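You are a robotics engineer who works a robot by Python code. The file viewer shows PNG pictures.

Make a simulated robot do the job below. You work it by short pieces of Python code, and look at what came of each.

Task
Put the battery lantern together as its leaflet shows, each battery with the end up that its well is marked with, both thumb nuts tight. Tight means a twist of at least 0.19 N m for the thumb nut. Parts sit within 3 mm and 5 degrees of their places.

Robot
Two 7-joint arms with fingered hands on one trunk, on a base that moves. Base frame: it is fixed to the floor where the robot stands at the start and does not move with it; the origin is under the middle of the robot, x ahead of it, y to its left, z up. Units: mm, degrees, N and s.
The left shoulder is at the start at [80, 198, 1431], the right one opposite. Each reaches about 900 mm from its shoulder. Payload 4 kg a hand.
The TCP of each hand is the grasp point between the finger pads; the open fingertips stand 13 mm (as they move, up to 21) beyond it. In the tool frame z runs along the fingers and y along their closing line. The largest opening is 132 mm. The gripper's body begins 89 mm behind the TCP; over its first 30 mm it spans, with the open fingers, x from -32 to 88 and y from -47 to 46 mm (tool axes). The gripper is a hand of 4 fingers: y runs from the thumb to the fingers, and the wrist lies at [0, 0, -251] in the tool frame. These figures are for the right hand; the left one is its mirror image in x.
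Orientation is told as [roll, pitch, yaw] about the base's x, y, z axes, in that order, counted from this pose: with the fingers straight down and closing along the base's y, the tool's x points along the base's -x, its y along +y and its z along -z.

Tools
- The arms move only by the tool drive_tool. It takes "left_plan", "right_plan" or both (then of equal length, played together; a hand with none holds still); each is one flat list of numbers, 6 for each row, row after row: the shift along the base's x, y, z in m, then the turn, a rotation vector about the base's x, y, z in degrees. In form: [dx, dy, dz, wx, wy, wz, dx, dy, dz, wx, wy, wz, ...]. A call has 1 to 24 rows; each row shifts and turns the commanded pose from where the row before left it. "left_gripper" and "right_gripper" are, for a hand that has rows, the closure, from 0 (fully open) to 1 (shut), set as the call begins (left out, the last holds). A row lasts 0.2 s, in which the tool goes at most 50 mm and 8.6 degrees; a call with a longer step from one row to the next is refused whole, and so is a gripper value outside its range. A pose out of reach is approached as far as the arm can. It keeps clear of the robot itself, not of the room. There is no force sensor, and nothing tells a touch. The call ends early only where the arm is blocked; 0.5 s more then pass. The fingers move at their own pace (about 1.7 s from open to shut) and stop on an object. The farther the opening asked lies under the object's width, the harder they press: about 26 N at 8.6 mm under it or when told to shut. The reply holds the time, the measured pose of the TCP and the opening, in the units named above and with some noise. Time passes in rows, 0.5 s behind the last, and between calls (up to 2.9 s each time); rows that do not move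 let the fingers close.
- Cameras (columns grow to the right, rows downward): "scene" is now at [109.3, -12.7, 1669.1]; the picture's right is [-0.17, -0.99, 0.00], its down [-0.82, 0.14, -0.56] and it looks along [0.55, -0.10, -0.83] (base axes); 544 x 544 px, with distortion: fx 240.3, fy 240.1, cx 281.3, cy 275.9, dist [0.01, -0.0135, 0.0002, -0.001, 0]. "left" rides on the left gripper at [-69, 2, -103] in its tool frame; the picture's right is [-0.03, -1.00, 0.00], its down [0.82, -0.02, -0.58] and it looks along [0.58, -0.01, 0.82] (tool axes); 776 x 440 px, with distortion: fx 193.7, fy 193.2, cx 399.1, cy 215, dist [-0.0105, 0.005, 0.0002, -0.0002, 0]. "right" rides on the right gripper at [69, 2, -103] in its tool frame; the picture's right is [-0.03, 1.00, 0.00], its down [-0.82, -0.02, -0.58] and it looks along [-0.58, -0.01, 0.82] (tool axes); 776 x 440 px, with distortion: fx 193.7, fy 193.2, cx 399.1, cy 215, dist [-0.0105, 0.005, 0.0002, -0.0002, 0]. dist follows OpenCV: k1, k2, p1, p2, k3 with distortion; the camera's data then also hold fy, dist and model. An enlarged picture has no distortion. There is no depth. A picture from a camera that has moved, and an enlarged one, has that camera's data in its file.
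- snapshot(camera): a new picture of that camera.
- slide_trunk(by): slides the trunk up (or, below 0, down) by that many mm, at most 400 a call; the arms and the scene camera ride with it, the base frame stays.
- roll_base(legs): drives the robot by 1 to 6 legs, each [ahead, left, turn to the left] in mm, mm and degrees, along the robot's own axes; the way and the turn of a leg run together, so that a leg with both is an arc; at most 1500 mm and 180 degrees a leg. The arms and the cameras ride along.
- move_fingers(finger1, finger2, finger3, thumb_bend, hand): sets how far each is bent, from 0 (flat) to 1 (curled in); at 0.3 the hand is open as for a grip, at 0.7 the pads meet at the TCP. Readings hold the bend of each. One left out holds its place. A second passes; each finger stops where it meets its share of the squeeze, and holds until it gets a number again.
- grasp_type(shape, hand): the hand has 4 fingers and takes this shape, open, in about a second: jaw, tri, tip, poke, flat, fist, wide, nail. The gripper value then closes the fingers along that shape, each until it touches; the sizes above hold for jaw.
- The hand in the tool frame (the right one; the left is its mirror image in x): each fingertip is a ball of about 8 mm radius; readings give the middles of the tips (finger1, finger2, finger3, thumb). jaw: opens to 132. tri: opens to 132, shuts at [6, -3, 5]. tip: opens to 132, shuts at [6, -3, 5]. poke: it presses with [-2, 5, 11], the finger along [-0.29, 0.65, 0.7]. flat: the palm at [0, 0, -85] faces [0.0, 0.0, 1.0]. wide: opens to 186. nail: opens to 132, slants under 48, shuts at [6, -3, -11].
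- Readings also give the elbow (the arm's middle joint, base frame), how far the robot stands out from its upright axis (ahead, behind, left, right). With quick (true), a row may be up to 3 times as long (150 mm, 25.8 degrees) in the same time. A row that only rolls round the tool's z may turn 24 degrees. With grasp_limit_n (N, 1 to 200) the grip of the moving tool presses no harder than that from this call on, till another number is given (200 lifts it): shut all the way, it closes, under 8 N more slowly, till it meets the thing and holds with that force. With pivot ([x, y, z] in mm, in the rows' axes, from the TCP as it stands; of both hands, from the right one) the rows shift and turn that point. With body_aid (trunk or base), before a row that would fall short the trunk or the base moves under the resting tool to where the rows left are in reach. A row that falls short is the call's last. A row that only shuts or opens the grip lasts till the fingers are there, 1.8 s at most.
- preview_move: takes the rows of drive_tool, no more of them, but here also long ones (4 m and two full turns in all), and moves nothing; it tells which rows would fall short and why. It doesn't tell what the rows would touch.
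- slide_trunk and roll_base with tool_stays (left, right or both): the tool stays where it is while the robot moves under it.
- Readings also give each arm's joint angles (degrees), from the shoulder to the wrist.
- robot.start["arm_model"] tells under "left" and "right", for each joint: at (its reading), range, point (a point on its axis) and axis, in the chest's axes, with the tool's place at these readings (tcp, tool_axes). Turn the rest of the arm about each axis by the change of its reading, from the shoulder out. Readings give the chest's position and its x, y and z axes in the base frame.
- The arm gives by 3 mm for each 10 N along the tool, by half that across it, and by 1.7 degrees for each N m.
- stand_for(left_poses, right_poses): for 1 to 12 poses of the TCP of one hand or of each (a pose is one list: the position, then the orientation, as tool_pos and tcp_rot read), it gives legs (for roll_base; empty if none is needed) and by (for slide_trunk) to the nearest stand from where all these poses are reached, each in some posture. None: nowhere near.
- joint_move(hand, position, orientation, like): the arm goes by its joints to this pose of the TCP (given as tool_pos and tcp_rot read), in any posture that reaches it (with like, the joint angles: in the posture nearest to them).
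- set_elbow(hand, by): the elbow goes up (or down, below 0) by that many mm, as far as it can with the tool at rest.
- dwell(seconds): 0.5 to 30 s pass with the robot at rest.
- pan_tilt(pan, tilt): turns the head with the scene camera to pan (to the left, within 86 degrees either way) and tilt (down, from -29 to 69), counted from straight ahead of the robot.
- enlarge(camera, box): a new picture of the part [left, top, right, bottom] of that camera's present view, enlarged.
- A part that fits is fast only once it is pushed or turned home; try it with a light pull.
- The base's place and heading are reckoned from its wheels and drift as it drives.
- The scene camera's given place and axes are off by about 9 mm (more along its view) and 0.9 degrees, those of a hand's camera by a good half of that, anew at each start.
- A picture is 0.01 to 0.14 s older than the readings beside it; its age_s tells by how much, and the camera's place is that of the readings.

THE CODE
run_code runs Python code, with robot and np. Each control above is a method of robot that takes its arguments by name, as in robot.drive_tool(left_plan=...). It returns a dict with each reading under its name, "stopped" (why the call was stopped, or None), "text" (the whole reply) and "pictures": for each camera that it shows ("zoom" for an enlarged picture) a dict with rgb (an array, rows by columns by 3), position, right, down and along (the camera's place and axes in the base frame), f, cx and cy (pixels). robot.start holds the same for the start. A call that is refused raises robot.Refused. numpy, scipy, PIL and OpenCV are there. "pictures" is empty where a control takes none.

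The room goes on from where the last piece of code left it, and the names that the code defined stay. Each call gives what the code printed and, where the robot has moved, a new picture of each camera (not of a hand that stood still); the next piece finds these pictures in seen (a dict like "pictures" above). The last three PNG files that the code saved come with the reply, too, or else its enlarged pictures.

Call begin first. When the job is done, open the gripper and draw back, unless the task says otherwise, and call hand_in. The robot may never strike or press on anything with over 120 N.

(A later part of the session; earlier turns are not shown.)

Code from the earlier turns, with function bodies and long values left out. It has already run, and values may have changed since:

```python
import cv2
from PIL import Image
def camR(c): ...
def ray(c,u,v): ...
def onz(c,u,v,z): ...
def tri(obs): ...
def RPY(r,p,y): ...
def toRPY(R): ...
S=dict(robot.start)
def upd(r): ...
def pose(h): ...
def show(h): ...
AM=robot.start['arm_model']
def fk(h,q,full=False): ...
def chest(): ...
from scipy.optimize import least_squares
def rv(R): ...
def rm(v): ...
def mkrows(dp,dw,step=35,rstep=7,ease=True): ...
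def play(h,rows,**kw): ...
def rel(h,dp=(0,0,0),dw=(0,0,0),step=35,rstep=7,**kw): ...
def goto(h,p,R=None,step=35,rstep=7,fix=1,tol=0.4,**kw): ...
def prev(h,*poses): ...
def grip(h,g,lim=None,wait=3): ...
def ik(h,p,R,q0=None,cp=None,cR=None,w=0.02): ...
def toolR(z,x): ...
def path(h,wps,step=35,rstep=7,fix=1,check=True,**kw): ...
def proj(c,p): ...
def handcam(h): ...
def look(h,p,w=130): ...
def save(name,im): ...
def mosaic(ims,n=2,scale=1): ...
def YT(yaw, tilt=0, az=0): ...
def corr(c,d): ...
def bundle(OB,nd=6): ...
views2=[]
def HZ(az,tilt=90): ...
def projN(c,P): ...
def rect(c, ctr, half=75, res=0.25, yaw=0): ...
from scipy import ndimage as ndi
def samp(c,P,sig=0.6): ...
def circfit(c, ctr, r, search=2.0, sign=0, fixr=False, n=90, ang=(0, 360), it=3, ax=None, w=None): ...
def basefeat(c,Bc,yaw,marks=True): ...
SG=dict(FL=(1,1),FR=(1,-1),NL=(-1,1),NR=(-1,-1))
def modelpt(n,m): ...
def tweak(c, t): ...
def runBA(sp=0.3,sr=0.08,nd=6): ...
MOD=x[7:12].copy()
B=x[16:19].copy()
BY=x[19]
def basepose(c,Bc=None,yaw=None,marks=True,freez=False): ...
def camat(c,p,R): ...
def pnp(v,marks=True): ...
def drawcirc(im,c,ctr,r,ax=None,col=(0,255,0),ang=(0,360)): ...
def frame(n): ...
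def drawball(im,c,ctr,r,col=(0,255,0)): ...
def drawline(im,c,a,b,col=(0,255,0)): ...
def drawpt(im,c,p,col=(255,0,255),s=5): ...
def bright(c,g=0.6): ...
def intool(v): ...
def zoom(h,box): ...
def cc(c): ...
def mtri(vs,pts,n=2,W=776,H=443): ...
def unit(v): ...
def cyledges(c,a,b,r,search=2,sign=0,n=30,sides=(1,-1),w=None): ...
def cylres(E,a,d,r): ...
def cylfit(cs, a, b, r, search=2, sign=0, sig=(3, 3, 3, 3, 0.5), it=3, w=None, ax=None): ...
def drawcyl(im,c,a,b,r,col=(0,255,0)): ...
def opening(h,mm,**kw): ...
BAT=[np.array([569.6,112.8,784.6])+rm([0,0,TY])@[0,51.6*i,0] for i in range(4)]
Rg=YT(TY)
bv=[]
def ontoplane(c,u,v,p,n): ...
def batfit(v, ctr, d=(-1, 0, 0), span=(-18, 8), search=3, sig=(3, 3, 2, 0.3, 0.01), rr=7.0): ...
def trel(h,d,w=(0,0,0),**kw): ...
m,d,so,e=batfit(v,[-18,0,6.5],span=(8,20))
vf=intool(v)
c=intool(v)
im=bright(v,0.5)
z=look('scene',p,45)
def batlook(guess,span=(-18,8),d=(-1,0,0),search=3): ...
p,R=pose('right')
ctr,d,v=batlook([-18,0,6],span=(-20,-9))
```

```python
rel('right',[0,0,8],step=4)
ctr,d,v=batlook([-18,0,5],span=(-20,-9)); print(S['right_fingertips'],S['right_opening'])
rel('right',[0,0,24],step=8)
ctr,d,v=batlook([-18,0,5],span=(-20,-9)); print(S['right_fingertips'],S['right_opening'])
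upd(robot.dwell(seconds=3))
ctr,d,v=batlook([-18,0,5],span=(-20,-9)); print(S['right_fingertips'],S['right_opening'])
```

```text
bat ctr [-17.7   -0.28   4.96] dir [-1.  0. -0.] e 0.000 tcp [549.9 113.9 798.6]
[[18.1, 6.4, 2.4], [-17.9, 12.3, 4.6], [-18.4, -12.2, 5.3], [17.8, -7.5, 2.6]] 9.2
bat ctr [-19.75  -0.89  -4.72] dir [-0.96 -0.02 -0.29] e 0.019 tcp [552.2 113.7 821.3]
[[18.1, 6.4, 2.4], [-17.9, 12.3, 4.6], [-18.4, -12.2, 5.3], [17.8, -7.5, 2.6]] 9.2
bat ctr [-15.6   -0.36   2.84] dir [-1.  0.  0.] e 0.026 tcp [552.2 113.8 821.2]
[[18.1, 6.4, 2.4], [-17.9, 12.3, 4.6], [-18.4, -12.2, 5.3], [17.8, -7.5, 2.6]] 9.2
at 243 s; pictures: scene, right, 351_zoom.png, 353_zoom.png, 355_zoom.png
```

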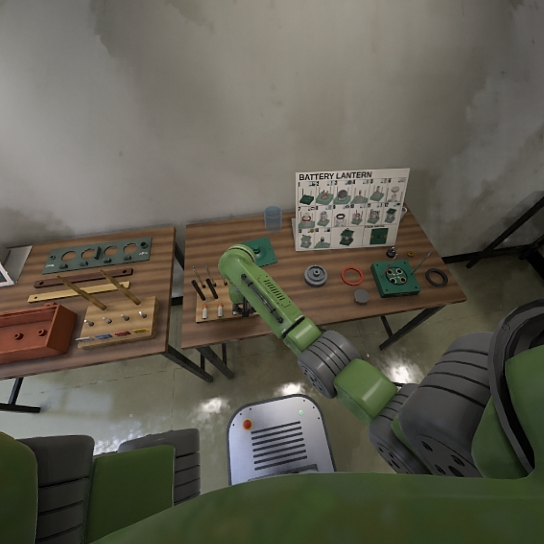

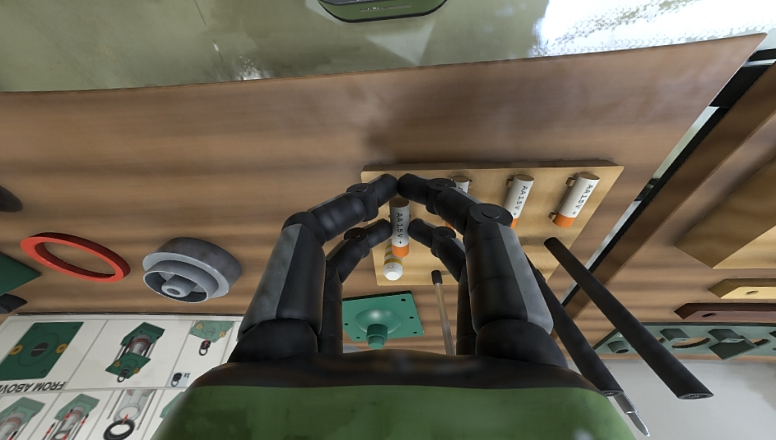

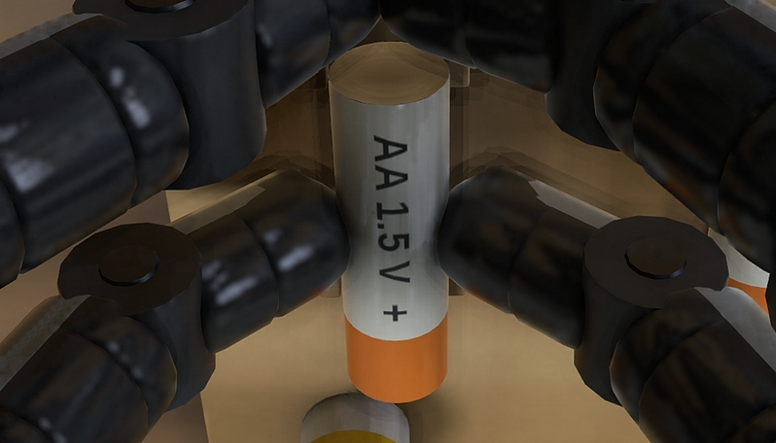

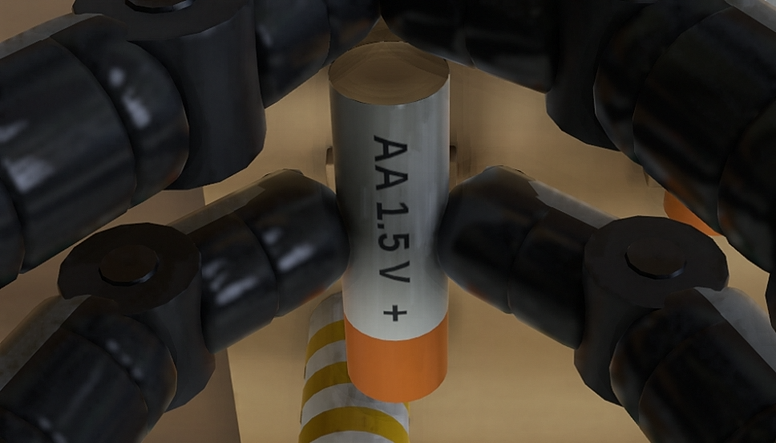

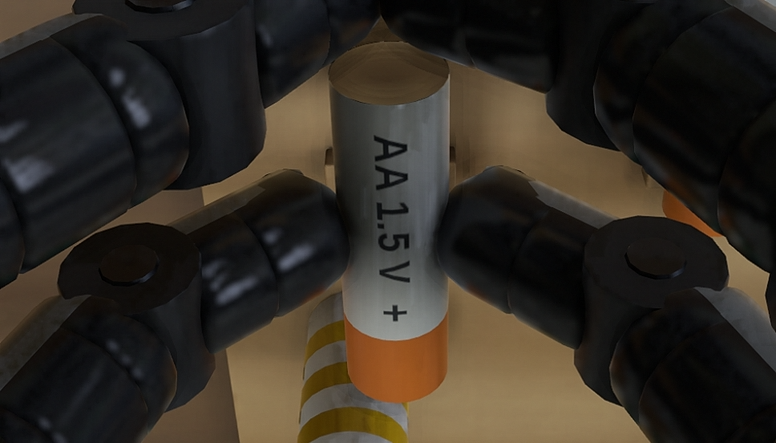

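```python
def rectv(c,p0,e1,e2,r1,r2,res=0.25):
    a=np.arange(r1[0],r1[1],res); b=np.arange(r2[0],r2[1],res*np.sign(r2[1]-r2[0]))
    P=np.array(p0)+a[None,:,None]*np.array(e1)+b[:,None,None]*np.array(e2)
    uv=projN(c,P).astype(np.float32); return cv2.remap(c['rgb'],uv[...,0],uv[...,1],cv2.INTER_LINEAR)
Rb=rm([0,0,BY]); ims=[]
for k in (1,3,4,6):
    im=rectv(cc(views2[k]),B+Rb@[-70,0,0],Rb@[0,-1,0],[0,0,1],(-80,80),(10,-50)); im=bright(dict(rgb=im),0.5)
    for zz in (0,-30,-35,-40): cv2.line(im,(0,int((10-zz)*4)),(60,int((10-zz)*4)),(255,255,0),1)
    ims.append(im)
save('m',mosaic(ims))
```

```text
at 243 s; pictures: m.png
```

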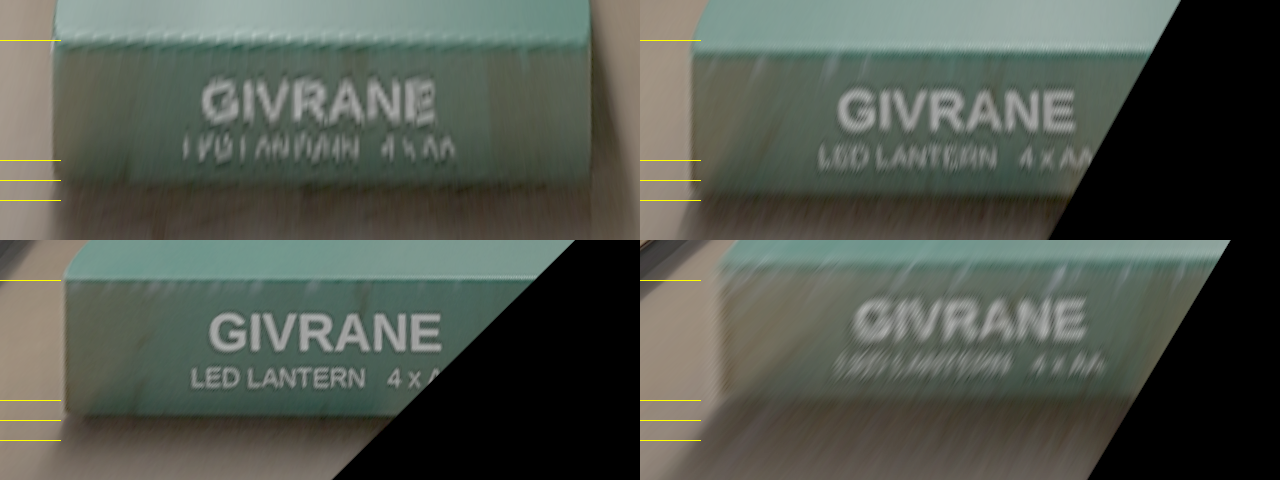

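```python
ZT=760.2
path('right',[([545,113,850],Rg),([560,-10,850],YT(0)),([560,-10,785],YT(0))],step=25,fix=1)
rel('right',[0,0,ZT+12.2-pose('right')[0][2]],step=4); show('right')
p,R=pose('right'); v0=look('right',p+R@[-18,0,5],130)
opening('right',22)
ctr,d,v=batlook([-18,0,5])
```

```text
right pos [560.8, -9.2, 785.2] rot [-0.1, 0.1, 0.0] open 9.2 q [-13.9, -13.9, 52.8, 56.1, 39.0, -116.9, -36.4] t 247.4 stopped None
right pos [561.0, -9.0, 774.0] rot [-0.2, -0.2, 0.0] open 9.4 q [-14.0, -13.0, 50.9, 55.6, 37.5, -114.3, -37.7] t 248.9 stopped None
open 23.3 tips [[17.8, 19.2, 5.0], [-17.1, 20.4, 4.6], [-17.5, -20.5, 5.5], [18.1, -20.6, 6.3]] [0.63, 0.63, 0.63, 0.63]
bat ctr [-17.45   1.18   5.92] dir [-1. -0.  0.] e 0.001 tcp [561.8  -9.6 775.7]
at 251 s; pictures: scene, right, 363_zoom.png, 366_zoom.png
```

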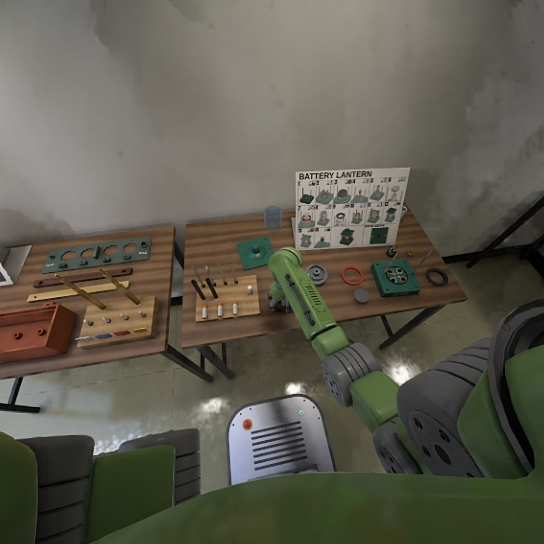

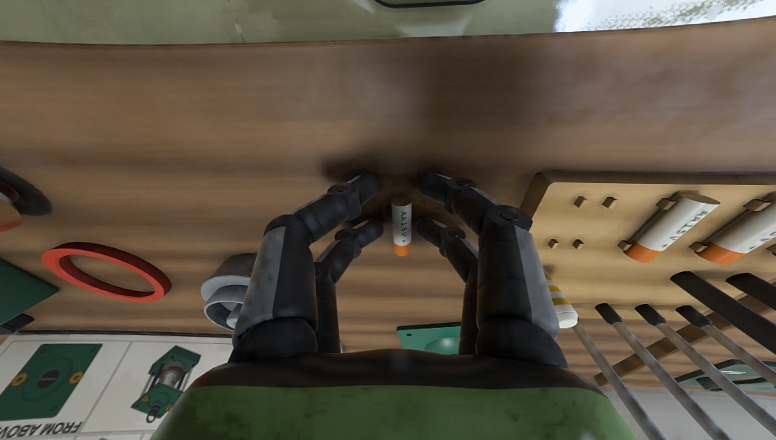

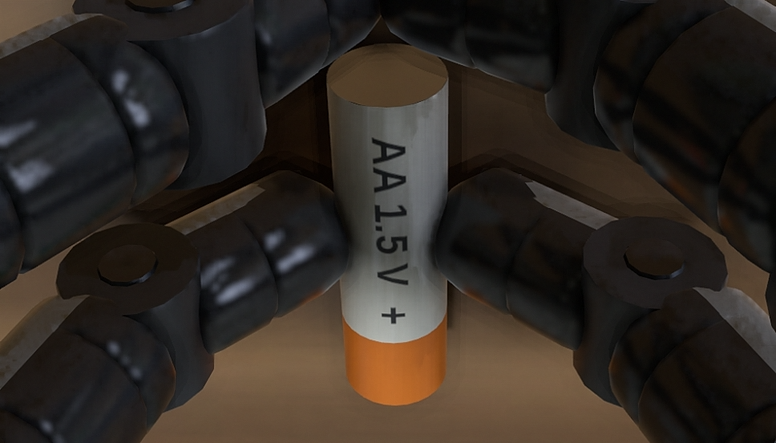

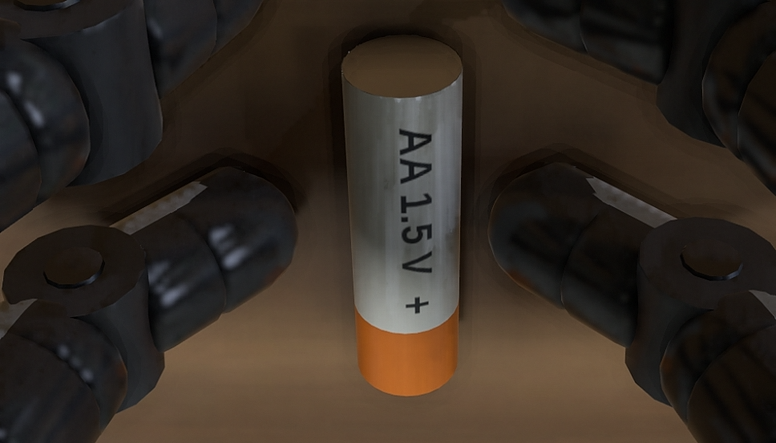

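```python
upd(robot.dwell(seconds=2)); ctr,d,v=batlook([-18,1,6])
p,R=pose('right'); BW=p+R@ctr; print(BW)
rel('right',[0,0,45],step=15)
R1=YT(-180)
path('right',[([BW[0],BW[1],820],YT(-90)),(BW-R1@[-10,0,40],R1)],fix=0,rstep=8)
ctr,d,v=batlook([-10,0,40],d=(1,0,0),search=4)
```

```text
bat ctr [-17.4    0.58   5.56] dir [-1.  0.  0.] e 0.003 tcp [561.8  -8.9 775.5]
[579.2   -8.36 769.94]
right pos [587.4, -7.3, 812.1] rot [0.0, -0.3, 180.0] open 22.6 q [-13.0, -13.9, 75.2, 28.6, 35.7, -109.8, 139.1] t 260.7 stopped None
bat ctr [-5.85 -0.12 41.97] dir [ 1.  0. -0.] e 0.002 tcp [587.4  -7.3 812.1]
at 261 s; pictures: scene, right, 369_zoom.png, 374_zoom.png
```

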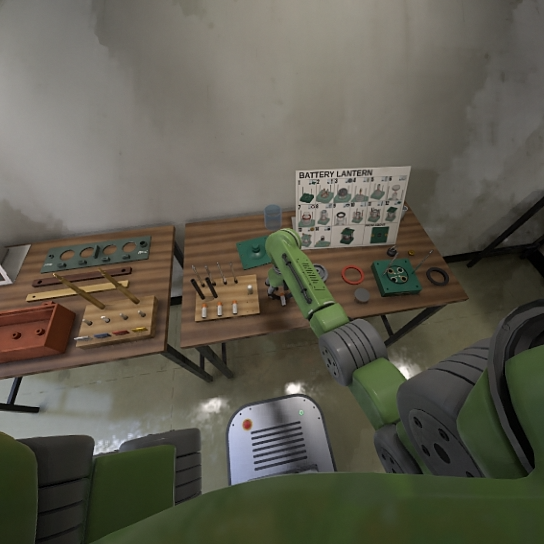

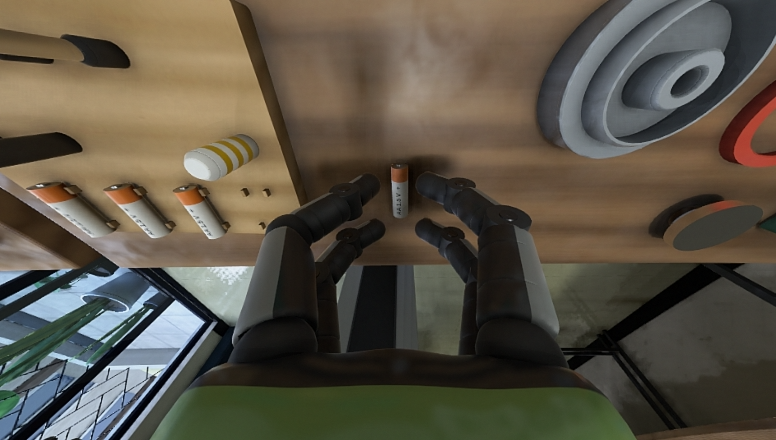

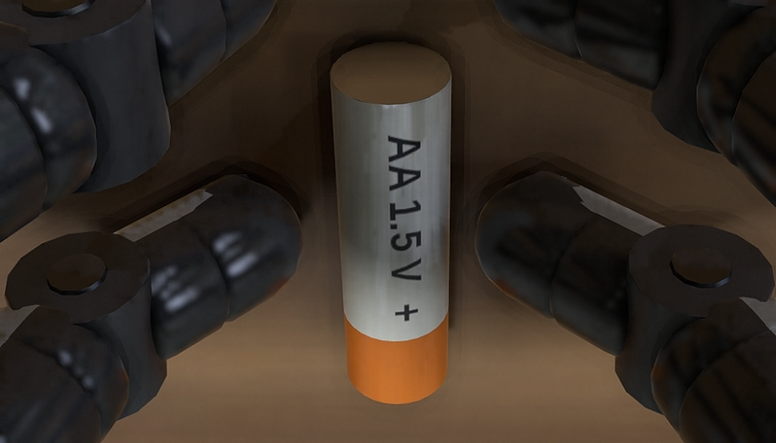

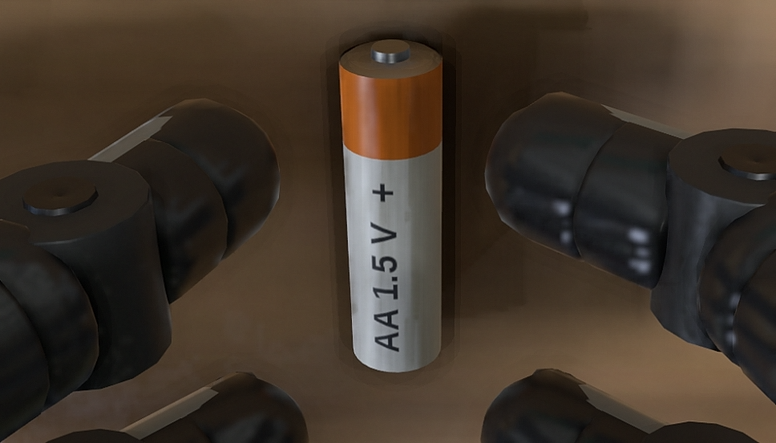

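```python
def batlook(guess,span=(-18,8),d=(-1,0,0),search=3):
    p,R=pose('right'); v=look('right',p+R@np.array(guess,float),130); m,d,so,e=batfit(v,guess,d,span=span,search=search,rr=7.1); ctr=m+(so-12.2)*d
    print('bat ctr',ctr,'dir',np.round(d*57.3,1),'e %.3f'%e,'tcp',p); return ctr,d,v
def batpick(guess,d,xt,span=(-18,8)):
    ctr,dd,v=batlook(guess,d=d,search=4,span=span)
    assert np.linalg.norm(ctr-guess)<8
    trel('right',[ctr[0]-xt,ctr[1],ctr[2]-15],step=10)
    ctr,dd,v=batlook([xt,0,15],d=d,span=span); assert np.linalg.norm(ctr-[xt,0,15])<4
    trel('right',[ctr[0]-xt,ctr[1],ctr[2]-9],step=4)
    ctr,dd,v=batlook([xt,0,9],d=d,span=span); assert np.linalg.norm(ctr-[xt,0,9])<3
    trel('right',[0,ctr[1],ctr[2]-5.8],step=2)
    ctr,dd,v=batlook([xt,0,6],d=d,span=span)
    opening('right',5,lim=5)
    rel('right',[0,0,8],step=4); rel('right',[0,0,24],step=8); print(S['right_opening'],S['right_fingertips'])
    p,R=pose('right'); return look('right',p+R@[xt,0,5],130)
v=batpick(np.array([-7,0,44.]),(1,0,0),-26)
ctr,d,v=batlook([-26,0,6],d=(1,0,0),span=(-22,-4))
```

```text
bat ctr [-7.05 -0.15 44.01] dir [57.3  0.   0. ] e 0.000 tcp [587.4  -7.3 812.1]
bat ctr [-26.3   -0.2   14.59] dir [57.3  0.1 -0. ] e 0.003 tcp [607.1  -7.7 781.5]
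bat ctr [-25.45  -0.41   8.7 ] dir [57.3  0.1 -0. ] e 0.002 tcp [606.1  -7.2 776.1]
bat ctr [-25.95   0.2    7.3 ] dir [57.3  0.1 -0. ] e 0.001 tcp [606.9  -8.  774.1]
open 9.2 tips [[18.9, 6.6, 1.0], [-18.4, 13.1, 5.6], [-17.7, -13.0, 5.0], [18.2, -7.2, 2.9]] [0.71, 0.67, 0.67, 0.68]
9.3 [[18.9, 6.6, 1.0], [-18.4, 13.1, 5.6], [-17.7, -13.0, 5.0], [18.2, -7.2, 2.9]]
bat ctr [-26.95   0.17   7.42] dir [57.3 -0.5 -0.2] e 0.007 tcp [606.2  -7.7 804.6]
at 267 s; pictures: scene, right, 382_zoom.png, 387_zoom.png, 388_zoom.png
```

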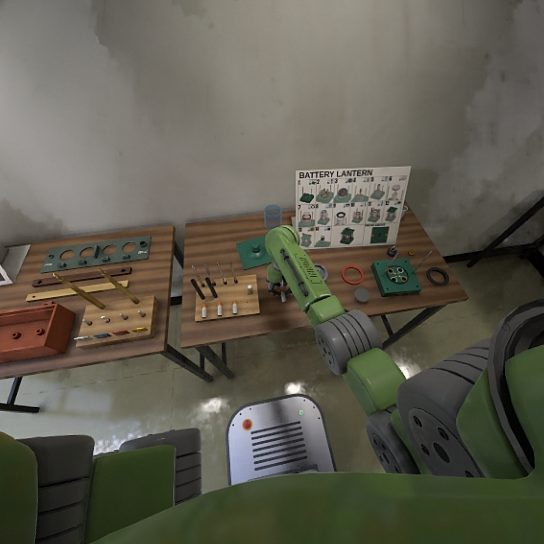

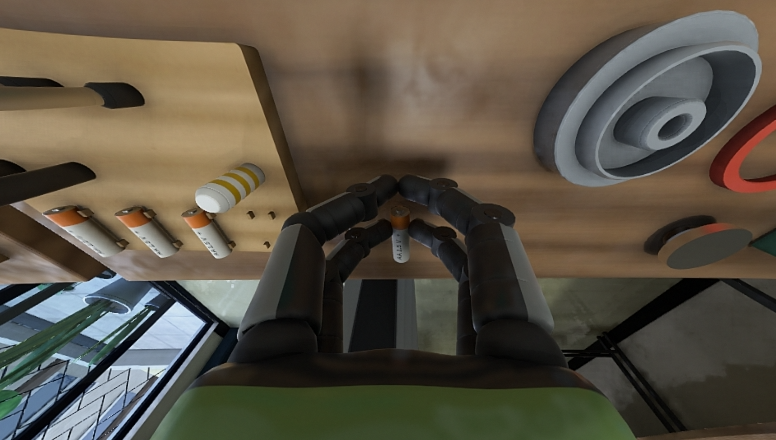

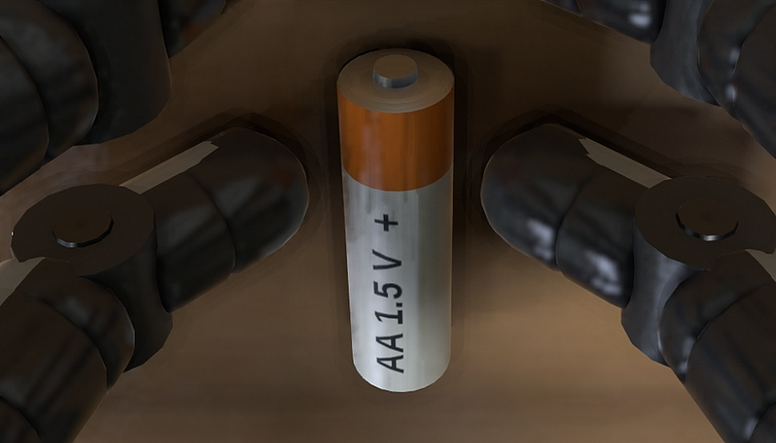

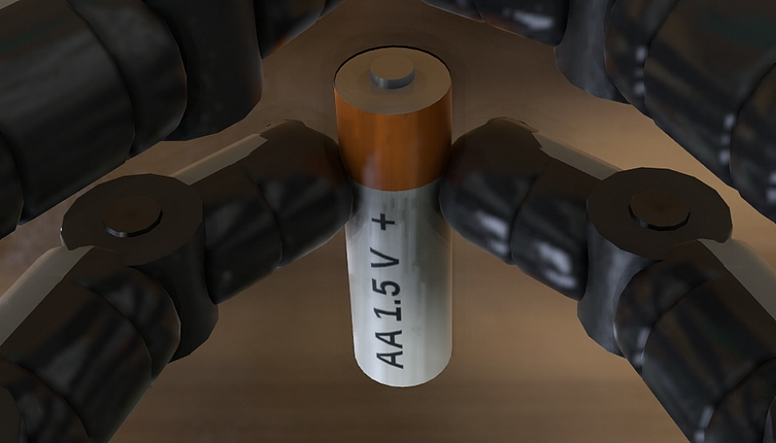

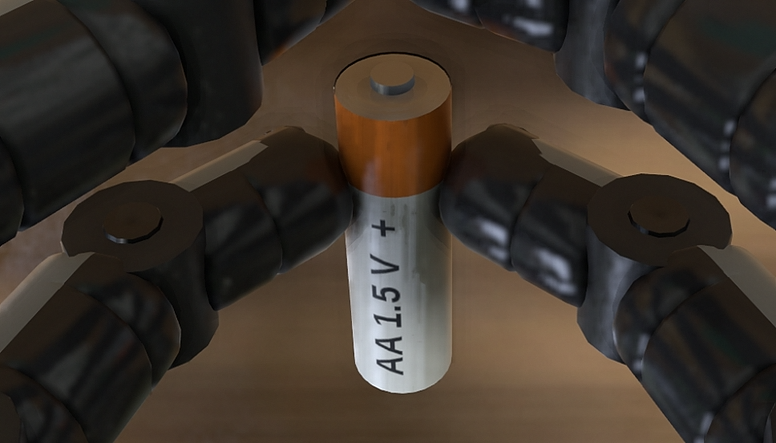

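```python
def axpts(c,o,d,prims):
    # prims: ('c',s,r,a0,a1[,n]) circle, angle 0 faces the camera ; ('s',s0,s1,r[,n,sides]) silhouettes
    d=unit(d); m=np.array(c['position'])-o; m-=d*(m@d); L=np.linalg.norm(m); m/=L; nn=np.cross(d,m); P=[];Tn=[]
    for pr in prims:
        if pr[0]=='c':
            th=np.radians(np.linspace(pr[3],pr[4],pr[5] if len(pr)>5 else 30))[:,None]
            P.append(o+pr[1]*d+pr[2]*(np.cos(th)*m+np.sin(th)*nn)); Tn.append(-np.sin(th)*m+np.cos(th)*nn)
        else:
            r=pr[3]; s=np.linspace(pr[1],pr[2],pr[4] if len(pr)>4 else 20)[:,None]
            for sd in (pr[5] if len(pr)>5 else (1,-1)):
                P.append(o+s*d+r*(sd*nn*np.sqrt(1-(r/L)**2)+m*r/L)); Tn.append(np.tile(d,(len(s),1)))
    return np.vstack(P),np.vstack(Tn)
def edgefit(cs,model,x0,sig,search=(10,5,2.5,2),minst=0.8,verbose=False):
    # model(c,x)->(P,T); sig: prior sd per parameter (0: fixed)
    x0=np.array(x0,float); sig=np.array(sig,float); fr=sig>0; x=x0.copy()
    ims=[cv2.GaussianBlur((255*(c['rgb']/255.)**0.7).astype(np.float32),(0,0),0.8) for c in cs]
    for sr in search:
        obs=[]
        for c,im in zip(cs,ims):
            P,Tn=model(c,x); u=projN(c,P); t=projN(c,P+0.01*Tn)-u; t/=np.linalg.norm(t,axis=1)[:,None]+1e-12; n=np.stack([-t[:,1],t[:,0]],1)
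            s=np.arange(-sr-1,sr+1.01,0.2); I=0
            for k in(-1.5,0,1.5):
                uv=(u[:,None]+s[None,:,None]*n[:,None]+k*t[:,None]).astype(np.float32)
                I=I+cv2.remap(im,uv[...,0],uv[...,1],cv2.INTER_LINEAR,borderValue=(np.nan,)*3)/3
            g=np.nan_to_num(np.linalg.norm(ndi.gaussian_filter1d(I,2,axis=1,order=1),axis=2)*5)
            gw=g*np.exp(-0.5*(s/(sr*1.2))**2); j=gw.argmax(1); st=g[np.arange(len(j)),j]
            ok=(st>minst)&(j>2)&(j<len(s)-3)
            obs.append((u+s[j][:,None]*n,n,ok))
        def f(y):
            xx=x.copy(); xx[fr]=y; out=[]
            for c,(q,n,ok) in zip(cs,obs): out.append((((projN(c,model(c,xx)[0])-q)*n).sum(1))[ok]/max(0.4,sr/5))
            r=np.concatenate(out); r=np.sign(r)*np.sqrt(np.log1p(r*r))
            return np.r_[r,(y-x0[fr])/sig[fr]]
        o=least_squares(f,x[fr]); x[fr]=o.x
    res=np.concatenate([np.where(ok,np.abs(((projN(c,model(c,x)[0])-q)*n).sum(1)),9) for c,(q,n,ok) in zip(cs,obs)])
    return x,float((res<0.8).mean())
def overlay(c,model,x,g=0.7):
    im=bright(c,g)
    for u in projN(c,model(c,x)[0]): cv2.circle(im,tuple(int(a) for a in np.round(u*16)),16,(0,255,0),-1,cv2.LINE_AA,4)
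    return im
def batmodel(sg):
    # x: centre(3), lean about tool z, lean about tool y (deg), r, L, orange length ; sg=+1: plus end toward the camera
    def mdl(c,x):
        d=unit([1,np.radians(x[3]),np.radians(x[4])]); r,L,ol=x[5:8]
        return axpts(c,x[:3],d,[('c',L/2,r,-150,150,40),('c',-L/2,r,-75,75),('c',sg*(L/2-ol),r,-55,55),('s',-L/2+1,-L/2+16,r),('s',L/2-6,L/2-1,r,6)])
    return mdl
import glob
print(sorted(glob.glob('*zoom*'))[-5:])
c=intool(v)
pre=dict(c); pre['rgb']=np.array(Image.open('382_zoom.png').convert('RGB')); print(Image.open('382_zoom.png').info)
```

```text
[]
Traceback (most recent call last):
  File "code47", line 51, in <module>
    pre=dict(c); pre['rgb']=np.array(Image.open('382_zoom.png').convert('RGB')); print(Image.open('382_zoom.png').info)
                                     ~~~~~~~~~~^^^^^^^^^^^^^^^^
FileNotFoundError: [Errno 2] No such file or directory: '382_zoom.png'
at 267 s; pictures: none, as the robot has not moved
```

```python
HIST=[]
_look=look
def look(h,p,w=130):
    z=_look(h,p,w); HIST.append(z); return z
c0=intool(bv[2])
x0,q=edgefit([c0],batmodel(-1),[-16,-0.2,40.6,0,0,7.1,48.5,12],[3,3,3,2,0.05,0,2,2]); print(x0,q)
BD=x0[5:8].copy()
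x1,q=edgefit([c],batmodel(1),np.r_[-27,0.2,7.4,0,0,BD],[3,3,3,5,5,0,0,0]); print(x1,q)
x2,q=edgefit([c0],batmodel(-1),np.r_[-16,-0.2,40.6,0,2,BD],[3,3,3,5,5,0,0,0]); print(x2,q)
save('m',mosaic([overlay(c0,batmodel(-1),x0),overlay(c,batmodel(1),x1)]))
```

```text
[-16.26  -0.25  41.05  -0.12   0.03   7.1   48.63  11.86] 0.9013157894736842
[-28.19   0.08   8.79  -0.6   -0.88   7.1   48.63  11.86] 0.8947368421052632
[-16.93  -0.28  42.03  -0.18   0.71   7.1   48.63  11.86] 0.9605263157894737
at 267 s; pictures: m.png
```

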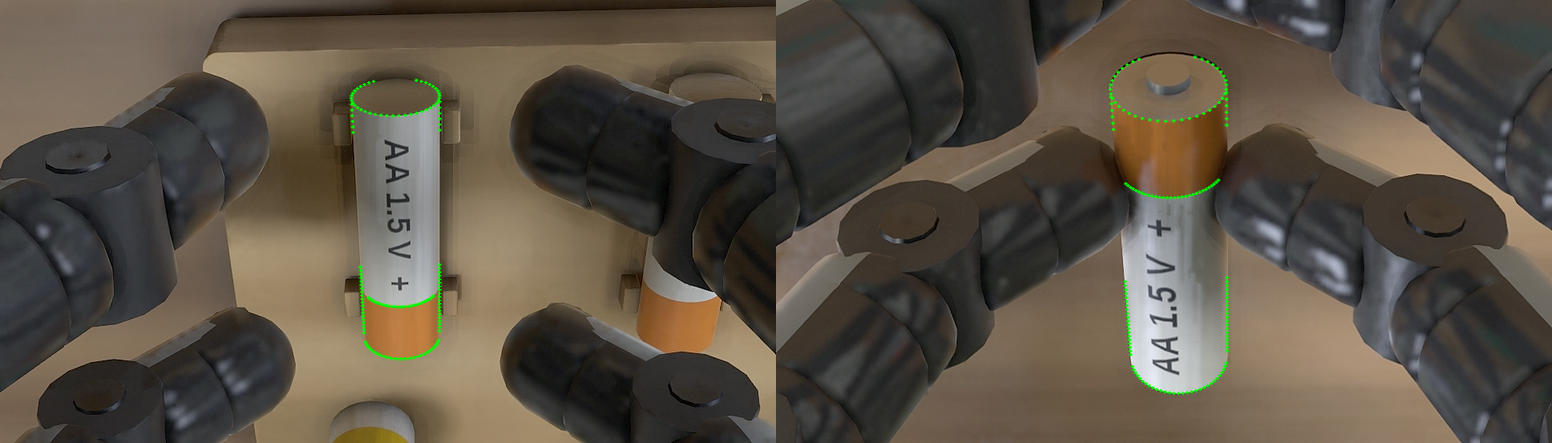

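```python
def well(n): a,b=SG[n]; return B+rm([0,0,BY])@np.array([19.04*a,19.04*b,0])
Rp=HZ(BY+20); bot=np.array([-52,0,8.])
pso=well('FL')+[0,0,15]-Rp@bot-Rp[:,2]*110; print(pso)
wps=[([590,-60,880],HZ(0,5)),([560,-260,900],HZ(15,35)),([505,-400,885],HZ(16,65)),(pso,Rp)]
q=None
for p,R in wps: q,e=ik('right',p,R,q); print(q,e)
path('right',wps,step=25,rstep=5,fix=0)
v=look('right',B,260)
```

```text
[ 497.8  -451.71  862.42]
[  -6.52  -25.22   87.52   37.57   38.4  -116.58  136.02] 0.0053300077559466745
[ 37.47 -42.52  75.47  71.11  57.12 -98.12  69.51] 0.015887554143051326
[  72.49  -20.39   55.69   52.62   98.46 -105.62   32.42] 0.012512385299166921
[  78.85   12.01   23.7    27.43  126.09 -114.41   10.94] 0.023144509440116215
STOPPED stopped in row 5 (right hand): the arm was blocked; the commanded pose is now the measured one
right pos [581.6, -120.3, 886.9] rot [-0.4, 13.9, -175.5] open 9.2 q [3.3, -37.6, 84.5, 58.6, 38.6, -111.7, 119.5] t 270.5 stopped stopped in row 5 (right hand): the arm was blocked; the commanded pose is now the measured one
Traceback (most recent call last):
  File "code49", line 8, in <module>
    path('right',wps,step=25,rstep=5,fix=0)
    ~~~~^^^^^^^^^^^^^^^^^^^^^^^^^^^^^^^^^^^
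  File "code15", line 12, in path
    if r['stopped'] or np.linalg.norm(p0-p)>12 or np.linalg.norm(rv(R@Rc.T))>4: show(h); raise Exception('path failed')
                                                                                         ^^^^^^^^^^^^^^^^^^^^^^^^^^^^^^
Exception: path failed
at 271 s; pictures: scene, right
```

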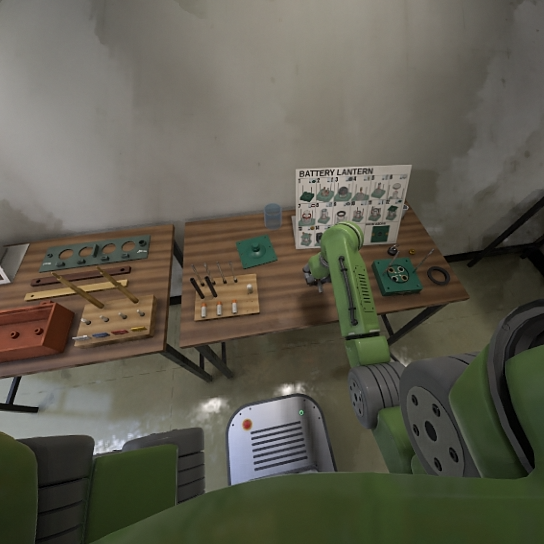

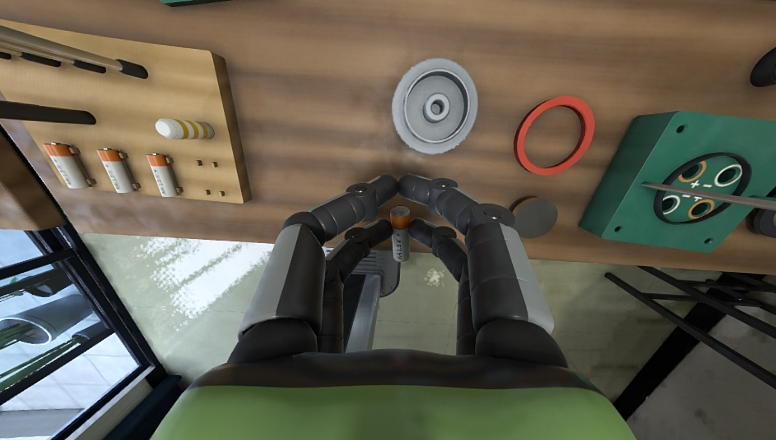

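```python
def shoulder(h):
    cp,cR=chest(); return cp+cR@np.array(AM[h]['point'][1])
def sim(h,wps,verbose=True):
    p0,Rc=pose(h); q=np.array(S[h+'_joint angles'],float); sh=shoulder(h); dmin=1e9; dmax=0; Q=[]; emax=0
    for p,R in wps:
        p=np.array(p,float); w=rv(R@Rc.T); n=int(max(np.linalg.norm(p-p0)/40,np.linalg.norm(w)/10))+1
        for t in np.linspace(0,1,n+1)[1:]:
            pp=p0+t*(p-p0); RR=rm(t*w)@Rc; dd=np.linalg.norm(pp-251*RR[:,2]-sh); dmin=min(dmin,dd); dmax=max(dmax,dd)
            q,e=ik(h,pp,RR,q); Q.append(q); emax=max(emax,e)
        p0,Rc=p,R
        if verbose: print('  q',np.round(q).astype(int),'d %.0f'%dd)
    Q=np.array(Q); out=dict(dmin=round(dmin),dmax=round(dmax),J2min=round(Q[:,1].min()),J6min=round(np.abs(Q[:,5]).min()),J7=(round(Q[:,6].min()),round(Q[:,6].max())),err=round(emax,1))
    if verbose: print(out)
    return out
_path=path
def path(h,wps,dmin=450,**kw):
    p0,Rc=pose(h); d0=np.linalg.norm(p0-251*Rc[:,2]-shoulder(h))
    o=sim(h,wps,False)
    if o['dmin']<min(dmin,d0-5): print(o); raise Exception('wrist too near the shoulder')
    return _path(h,wps,**kw)
def roll(x,y,hd=0,**kw):
    cp,cR=chest(); a=np.degrees(np.arctan2(cR[1,0],cR[0,0])); d=rm([0,0,-a])@np.array([x-cp[0],y-cp[1],0])
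    t=hd-a
    legs=[[float(d[0]),float(d[1]),0.]]+([[0.,0.,float(t)]] if abs(t)>2 else [])
    r=upd(robot.roll_base(legs=legs,**kw)); print('robot',S['robot x, y, heading'],S['chest position'],r['stopped']); return r
def trunk(z,**kw):
    r=upd(robot.slide_trunk(by=float(z-S['chest position'][2]),**kw)); print('chest',S['chest position'],r['stopped']); return r
path('right',[([670,-110,900],HZ(10,10))],step=20,fix=0)
roll(-60,85); show('right')
wps=[([640,-100,990],HZ(30,35)),([620,-150,1000],HZ(30,60)),([545,-230,900],HZ(20,90))]
sim('right',wps)
```

```text
right pos [670.1, -108.8, 899.4] rot [-0.1, 10.0, -170.3] open 9.2 q [1.4, -7.3, 75.8, 34.2, 39.3, -113.7, 117.1] t 272.4 stopped None
robot [-62.9, 85.0, 0.7] [-58.8, 86.8, 1308.9] None
right pos [520.1, -109.5, 897.6] rot [-0.1, 9.9, -170.3] open 9.2 q [1.4, -7.3, 75.9, 34.3, 39.3, -113.7, 117.1] t 273.9 stopped None
  q [  8   9  64  36  50 -97  84] d 511
  q [ 20  -8  61  53  69 -79  60] d 473
  q [ 36 -11  32  56 117 -66   3] d 541
{'dmin': 473, 'dmax': 541, 'J2min': -15, 'J6min': 63, 'J7': (3, 109), 'err': np.float64(0.0)}
at 274 s; pictures: scene, right, left
```

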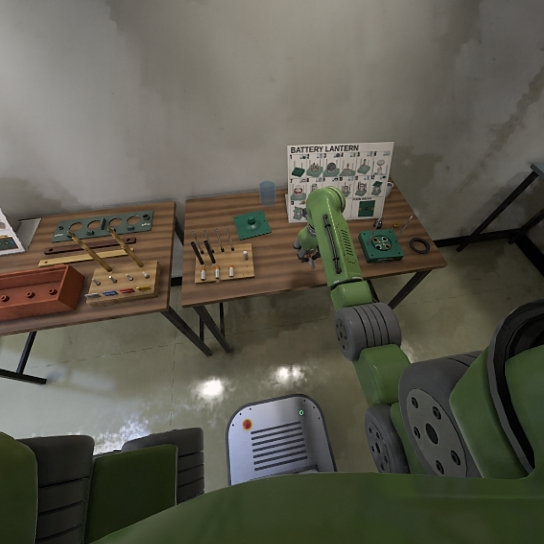

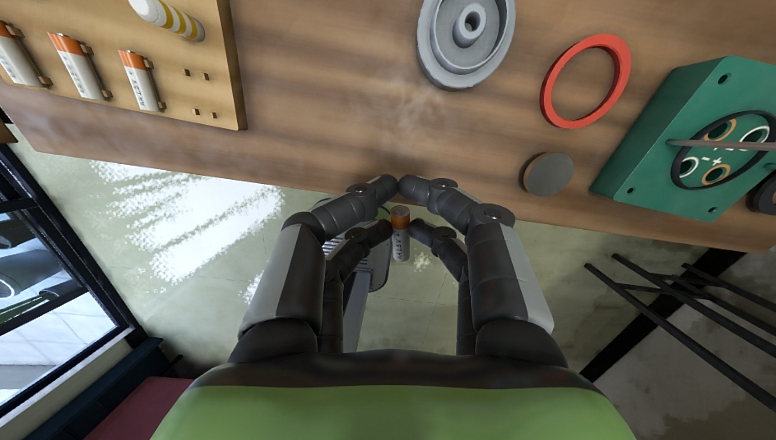

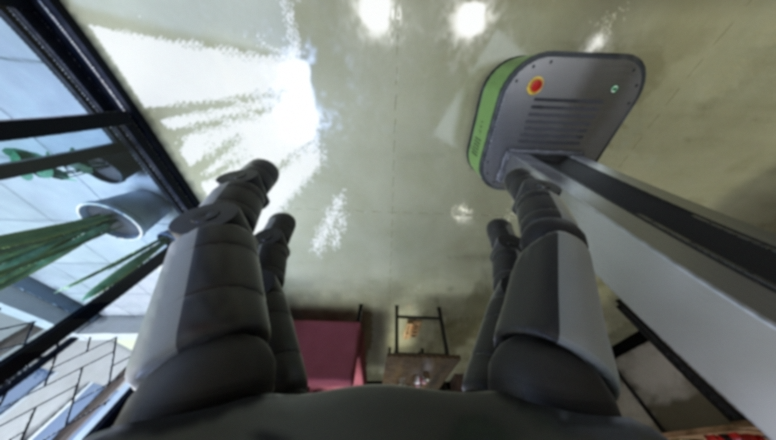

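```python
wps=[([640,-100,990],HZ(30,35)),([620,-130,990],HZ(30,60)),([490,-170,890],HZ(BY+20,90))]
sim('right',wps)
path('right',wps,step=25,rstep=5,fix=0)
roll(-60,-200); show('right')
v=look('right',B,260)
```

```text
q [  8   9  64  36  50 -97  84] d 511
  q [ 18  -9  61  55  66 -76  60] d 472
  q [ 30 -27  31  73 117 -54  -4] d 493
{'dmin': 452, 'dmax': 511, 'J2min': -28, 'J6min': 52, 'J7': (-4, 109), 'err': np.float64(0.0)}
right pos [488.3, -168.6, 890.2] rot [94.7, 89.9, -69.9] open 9.2 q [29.3, -27.5, 31.9, 72.3, 117.5, -53.5, -4.7] t 282.2 stopped None
robot [-59.9, -206.0, 0.3] [-57.9, -211.1, 1309.2] None
right pos [491.3, -463.4, 888.6] rot [-145.2, 90.0, 50.4] open 9.2 q [29.3, -27.7, 32.0, 72.4, 117.3, -53.5, -4.6] t 284.1 stopped None
at 284 s; pictures: scene, right, left, 403_zoom.png
```

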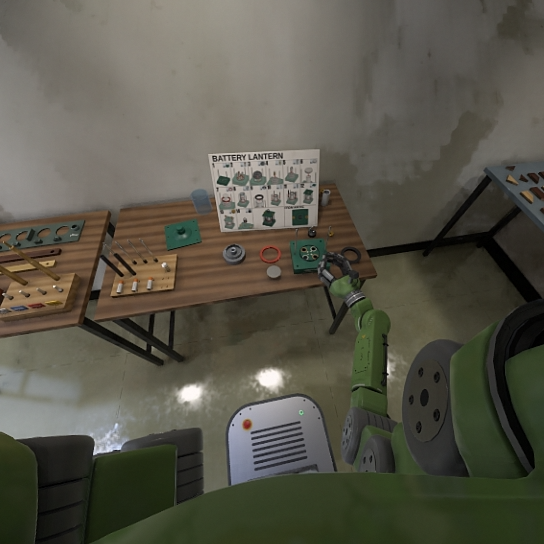

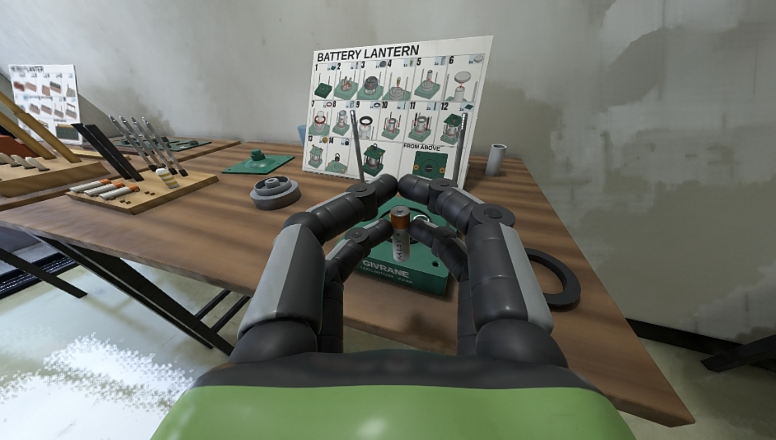

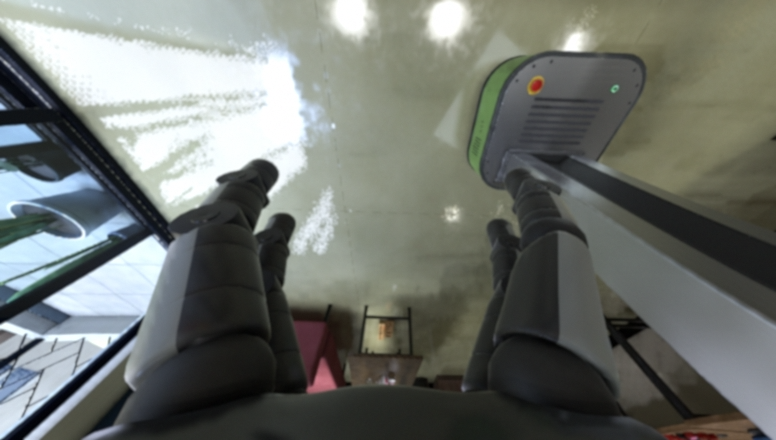

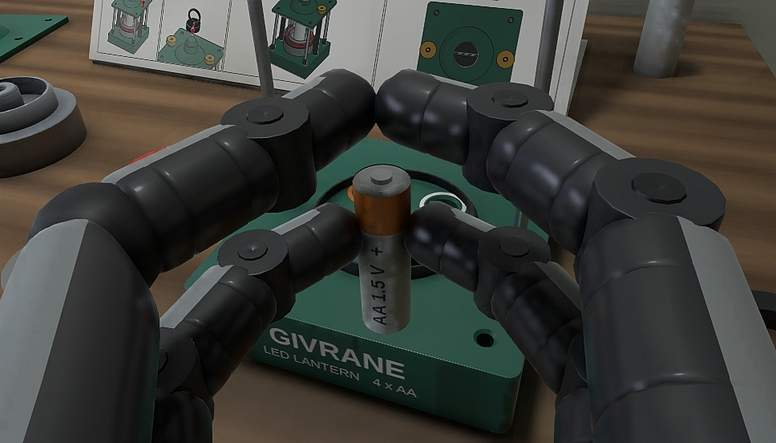

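```python
def circ3(ctr,r,n=24,a=(0,360)):
    th=np.radians(np.linspace(a[0],a[1],n,endpoint=False)); z=0*th
    return np.array(ctr)+r*np.stack([np.cos(th),np.sin(th),z],1),np.stack([-np.sin(th),np.cos(th),z],1)
def seg3(a,b,n=20):
    return np.linspace(a,b,n),np.tile(unit(np.array(b)-np.array(a)),(n,1))
def basemodel(parts='ehw',dims=None):
    def mdl(c,x):
        hs,rw,ry,rr=x[4:8] if dims is None else dims; L=[]; Rz=rm([0,0,x[3]])
        if 'e' in parts:
            for s in(1,-1): L+=[seg3([s*hs,-62,0],[s*hs,62,0],30),seg3([-62,s*hs,0],[62,s*hs,0],30)]
        for a,b in SG.values():
            if 'h' in parts: L.append(circ3([a*MOD[2],b*MOD[2],0],4.46,16))
            if 'w' in parts: L+=[circ3([a*MOD[1],b*MOD[1],0.19],11.4,30),circ3([a*MOD[1],b*MOD[1],0.19],rw,30)]
        P=np.vstack([l[0] for l in L])@Rz.T+x[:3]; Tn=np.vstack([l[1] for l in L])@Rz.T
        if 'r' in parts:
            for s in(1,-1):
                p,t=axpts(c,x[:3]+Rz@[0,s*ry,0],[0,0,1],[('s',5,120,rr,20)]); P=np.vstack([P,p]); Tn=np.vstack([Tn,t])
        return P,Tn
    return mdl
cs=[]
for k in (0,1,2,3,6,7,9):
    vv=views2[k]; p,R,n=pnp(vv); cs.append(camat(vv,p,R))
xb,q=edgefit(cs,basemodel('ehwr'),np.r_[B,BY,70,9.3,58.7,3],[0.1,0.1,0.1,0.1,1,1,1,1],search=(4,2.5,2,1.5)); print(xb,q)
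BDIM=xb[4:8].copy()
# rim: outer and inner top edges ; rod tips
def rimm(c,x):
    L=[circ3(B+[0,0,x[0]],x[1],60),circ3(B+[0,0,x[0]],x[2],60)]; return np.vstack([l[0] for l in L]),np.vstack([l[1] for l in L])
xr,q=edgefit(cs,rimm,[5,40,38.5],[2,1,1],search=(3,2.5,2,1.5)); print(xr,q)
save('m',mosaic([overlay(cs[0],basemodel('ehwr'),xb),overlay(cs[2],basemodel('ehwr'),xb),overlay(cs[2],rimm,xr),overlay(cs[5],rimm,xr)]))
```

```text
[ 591.03 -437.58  795.43   -4.44   69.98    9.1    58.16    2.84] 0.9041950113378685
[ 2.02 40.05 37.94] 0.6511904761904762
at 284 s; pictures: m.png
```

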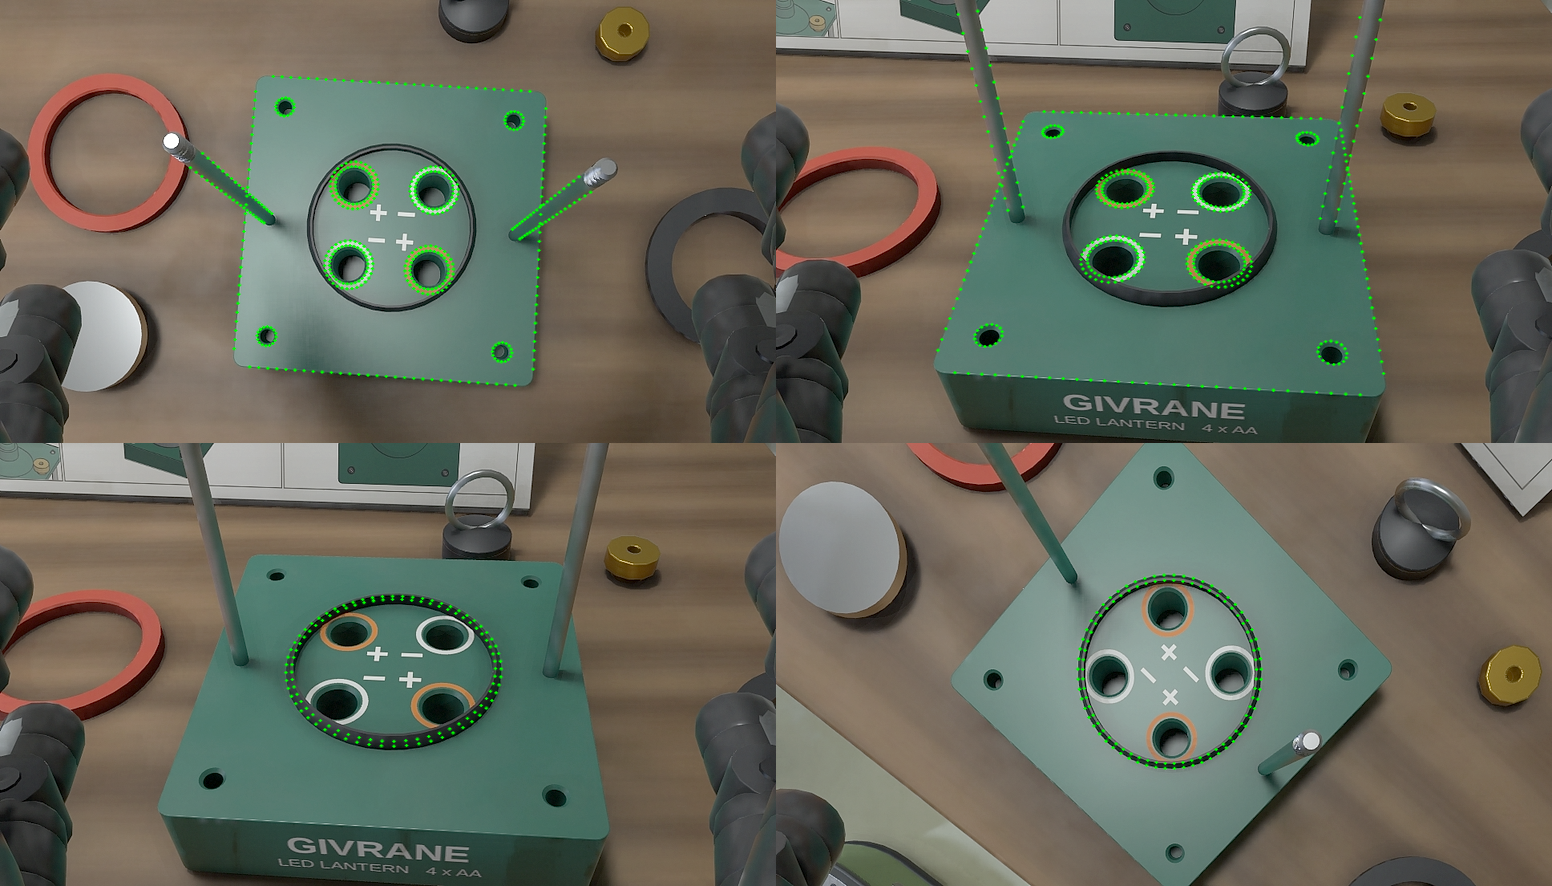

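```python
craw=intool(dict(robot.start['pictures']['right']))
for nm,uvs in dict(open=[(262,193),(533,188),(553,225)],o39=[(330,190),(477,183),(521,215)]).items():
    print(nm,[ontoplane(craw,u,v,[28,0,0],np.array([1.,0,0])) for u,v in uvs])
def fingers(h='right'):
    out=[]
    for i,t in enumerate(S[h+'_fingertips']):
        s=1 if i<2 else -1; y=t[1]*s; x=18*np.sign(t[0])
        if S[h+'_shape']=='nail' and y<33: dip=(y+20,t[2]-6); pip=(y*0.5+52,-46)
        else: dip=(np.interp(y,[5,16.4,28,74],[20,29,38.5,71]),np.interp(y,[5,16.4,74],[-10,-12,-15])); pip=(np.interp(y,[5,16.4,28,74],[44,47,51,62]),np.interp(y,[5,16.4,74],[-40,-43,-50]))
        ch=np.array([[x,s*y,t[2]],[x,s*dip[0],dip[1]],[x,s*pip[0],pip[1]],[x,s*38,-92]])
        out+=[(ch[0],ch[1],9.),(ch[1],ch[2],10.5),(ch[2],ch[3],12.)]
    return out
def capmask(c,caps,grow=2.5):
    m=np.zeros(c['rgb'].shape[:2],np.uint8); Rc=camR(c)
    for a,b,r in caps:
        for p in np.linspace(a,b,12):
            if (p-c['position'])@Rc[:,2]<r+grow+3: continue
            F=frame(p-c['position']); th=np.linspace(0,6.283,20)[:,None]
            P=p+(r+grow)*(np.cos(th)*F[:,0]+np.sin(th)*F[:,1])
            if ((P-c['position'])@Rc[:,2]).min()<3: continue
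            cv2.fillConvexPoly(m,np.clip(projN(c,P),-5000,5000).astype(np.int32),1)
    return m>0
def masked(v,c,held=()):
    ct=intool(v); m=capmask(ct,fingers()+list(held)+[(np.array([10,-40,-112.]),np.array([10,40,-112.]),28)])
    c=dict(c); im=c['rgb'].astype(np.float32); im[m]=np.nan; c['raw']=c['rgb']; c['rgb']=im; return c
def overlay(c,model,x,g=0.7,im=None):
    if im is None:
        im=bright(dict(rgb=c.get('raw',c['rgb'])),g)
        if 'raw' in c: m=np.isnan(c['rgb'][...,0]); im[m]=(im[m]*0.7+np.array([40,0,0])).astype(np.uint8)
    for u in projN(c,model(c,x)[0]):
        if np.all(np.abs(u)<3000): cv2.circle(im,tuple(int(a) for a in np.round(u*16)),16,(0,255,0),-1,cv2.LINE_AA,4)
    return im
def toolcam(v): return camat(v,*v['tool'])
def locbase(v,held=(),parts='ehwr',search=(12,6,3,2),sig=(5,5,1.5,0.5),x0=None):
    c=masked(v,toolcam(v),held); mdl=basemodel(parts,BDIM)
    x,q=edgefit([c],mdl,np.r_[B,BY] if x0 is None else x0,sig,search=search); return x,q,c,mdl
heldbat=[(np.array([-50,0,8.]),np.array([-4,0,8.]),7.5)]
x,q,c,mdl=locbase(v,heldbat,search=(20,12,6,3,2)); print(x,q,B)
save('m',mosaic([overlay(c,mdl,np.r_[B,BY]),overlay(c,mdl,x)]))
```

```text
open [array([ 28.  , -71.9 , -18.86]), array([ 28.  ,  69.2 , -18.61]), array([ 28.  ,  60.19, -48.94])]
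o39 [array([ 28.  , -36.29, -16.95]), array([ 28.  ,  42.69, -11.86]), array([ 28.  ,  51.33, -42.05])]
[ 594.19 -437.9   794.74   -4.12] 0.06349206349206349 [ 591.02 -437.55  795.42]
at 284 s; pictures: m.png
```

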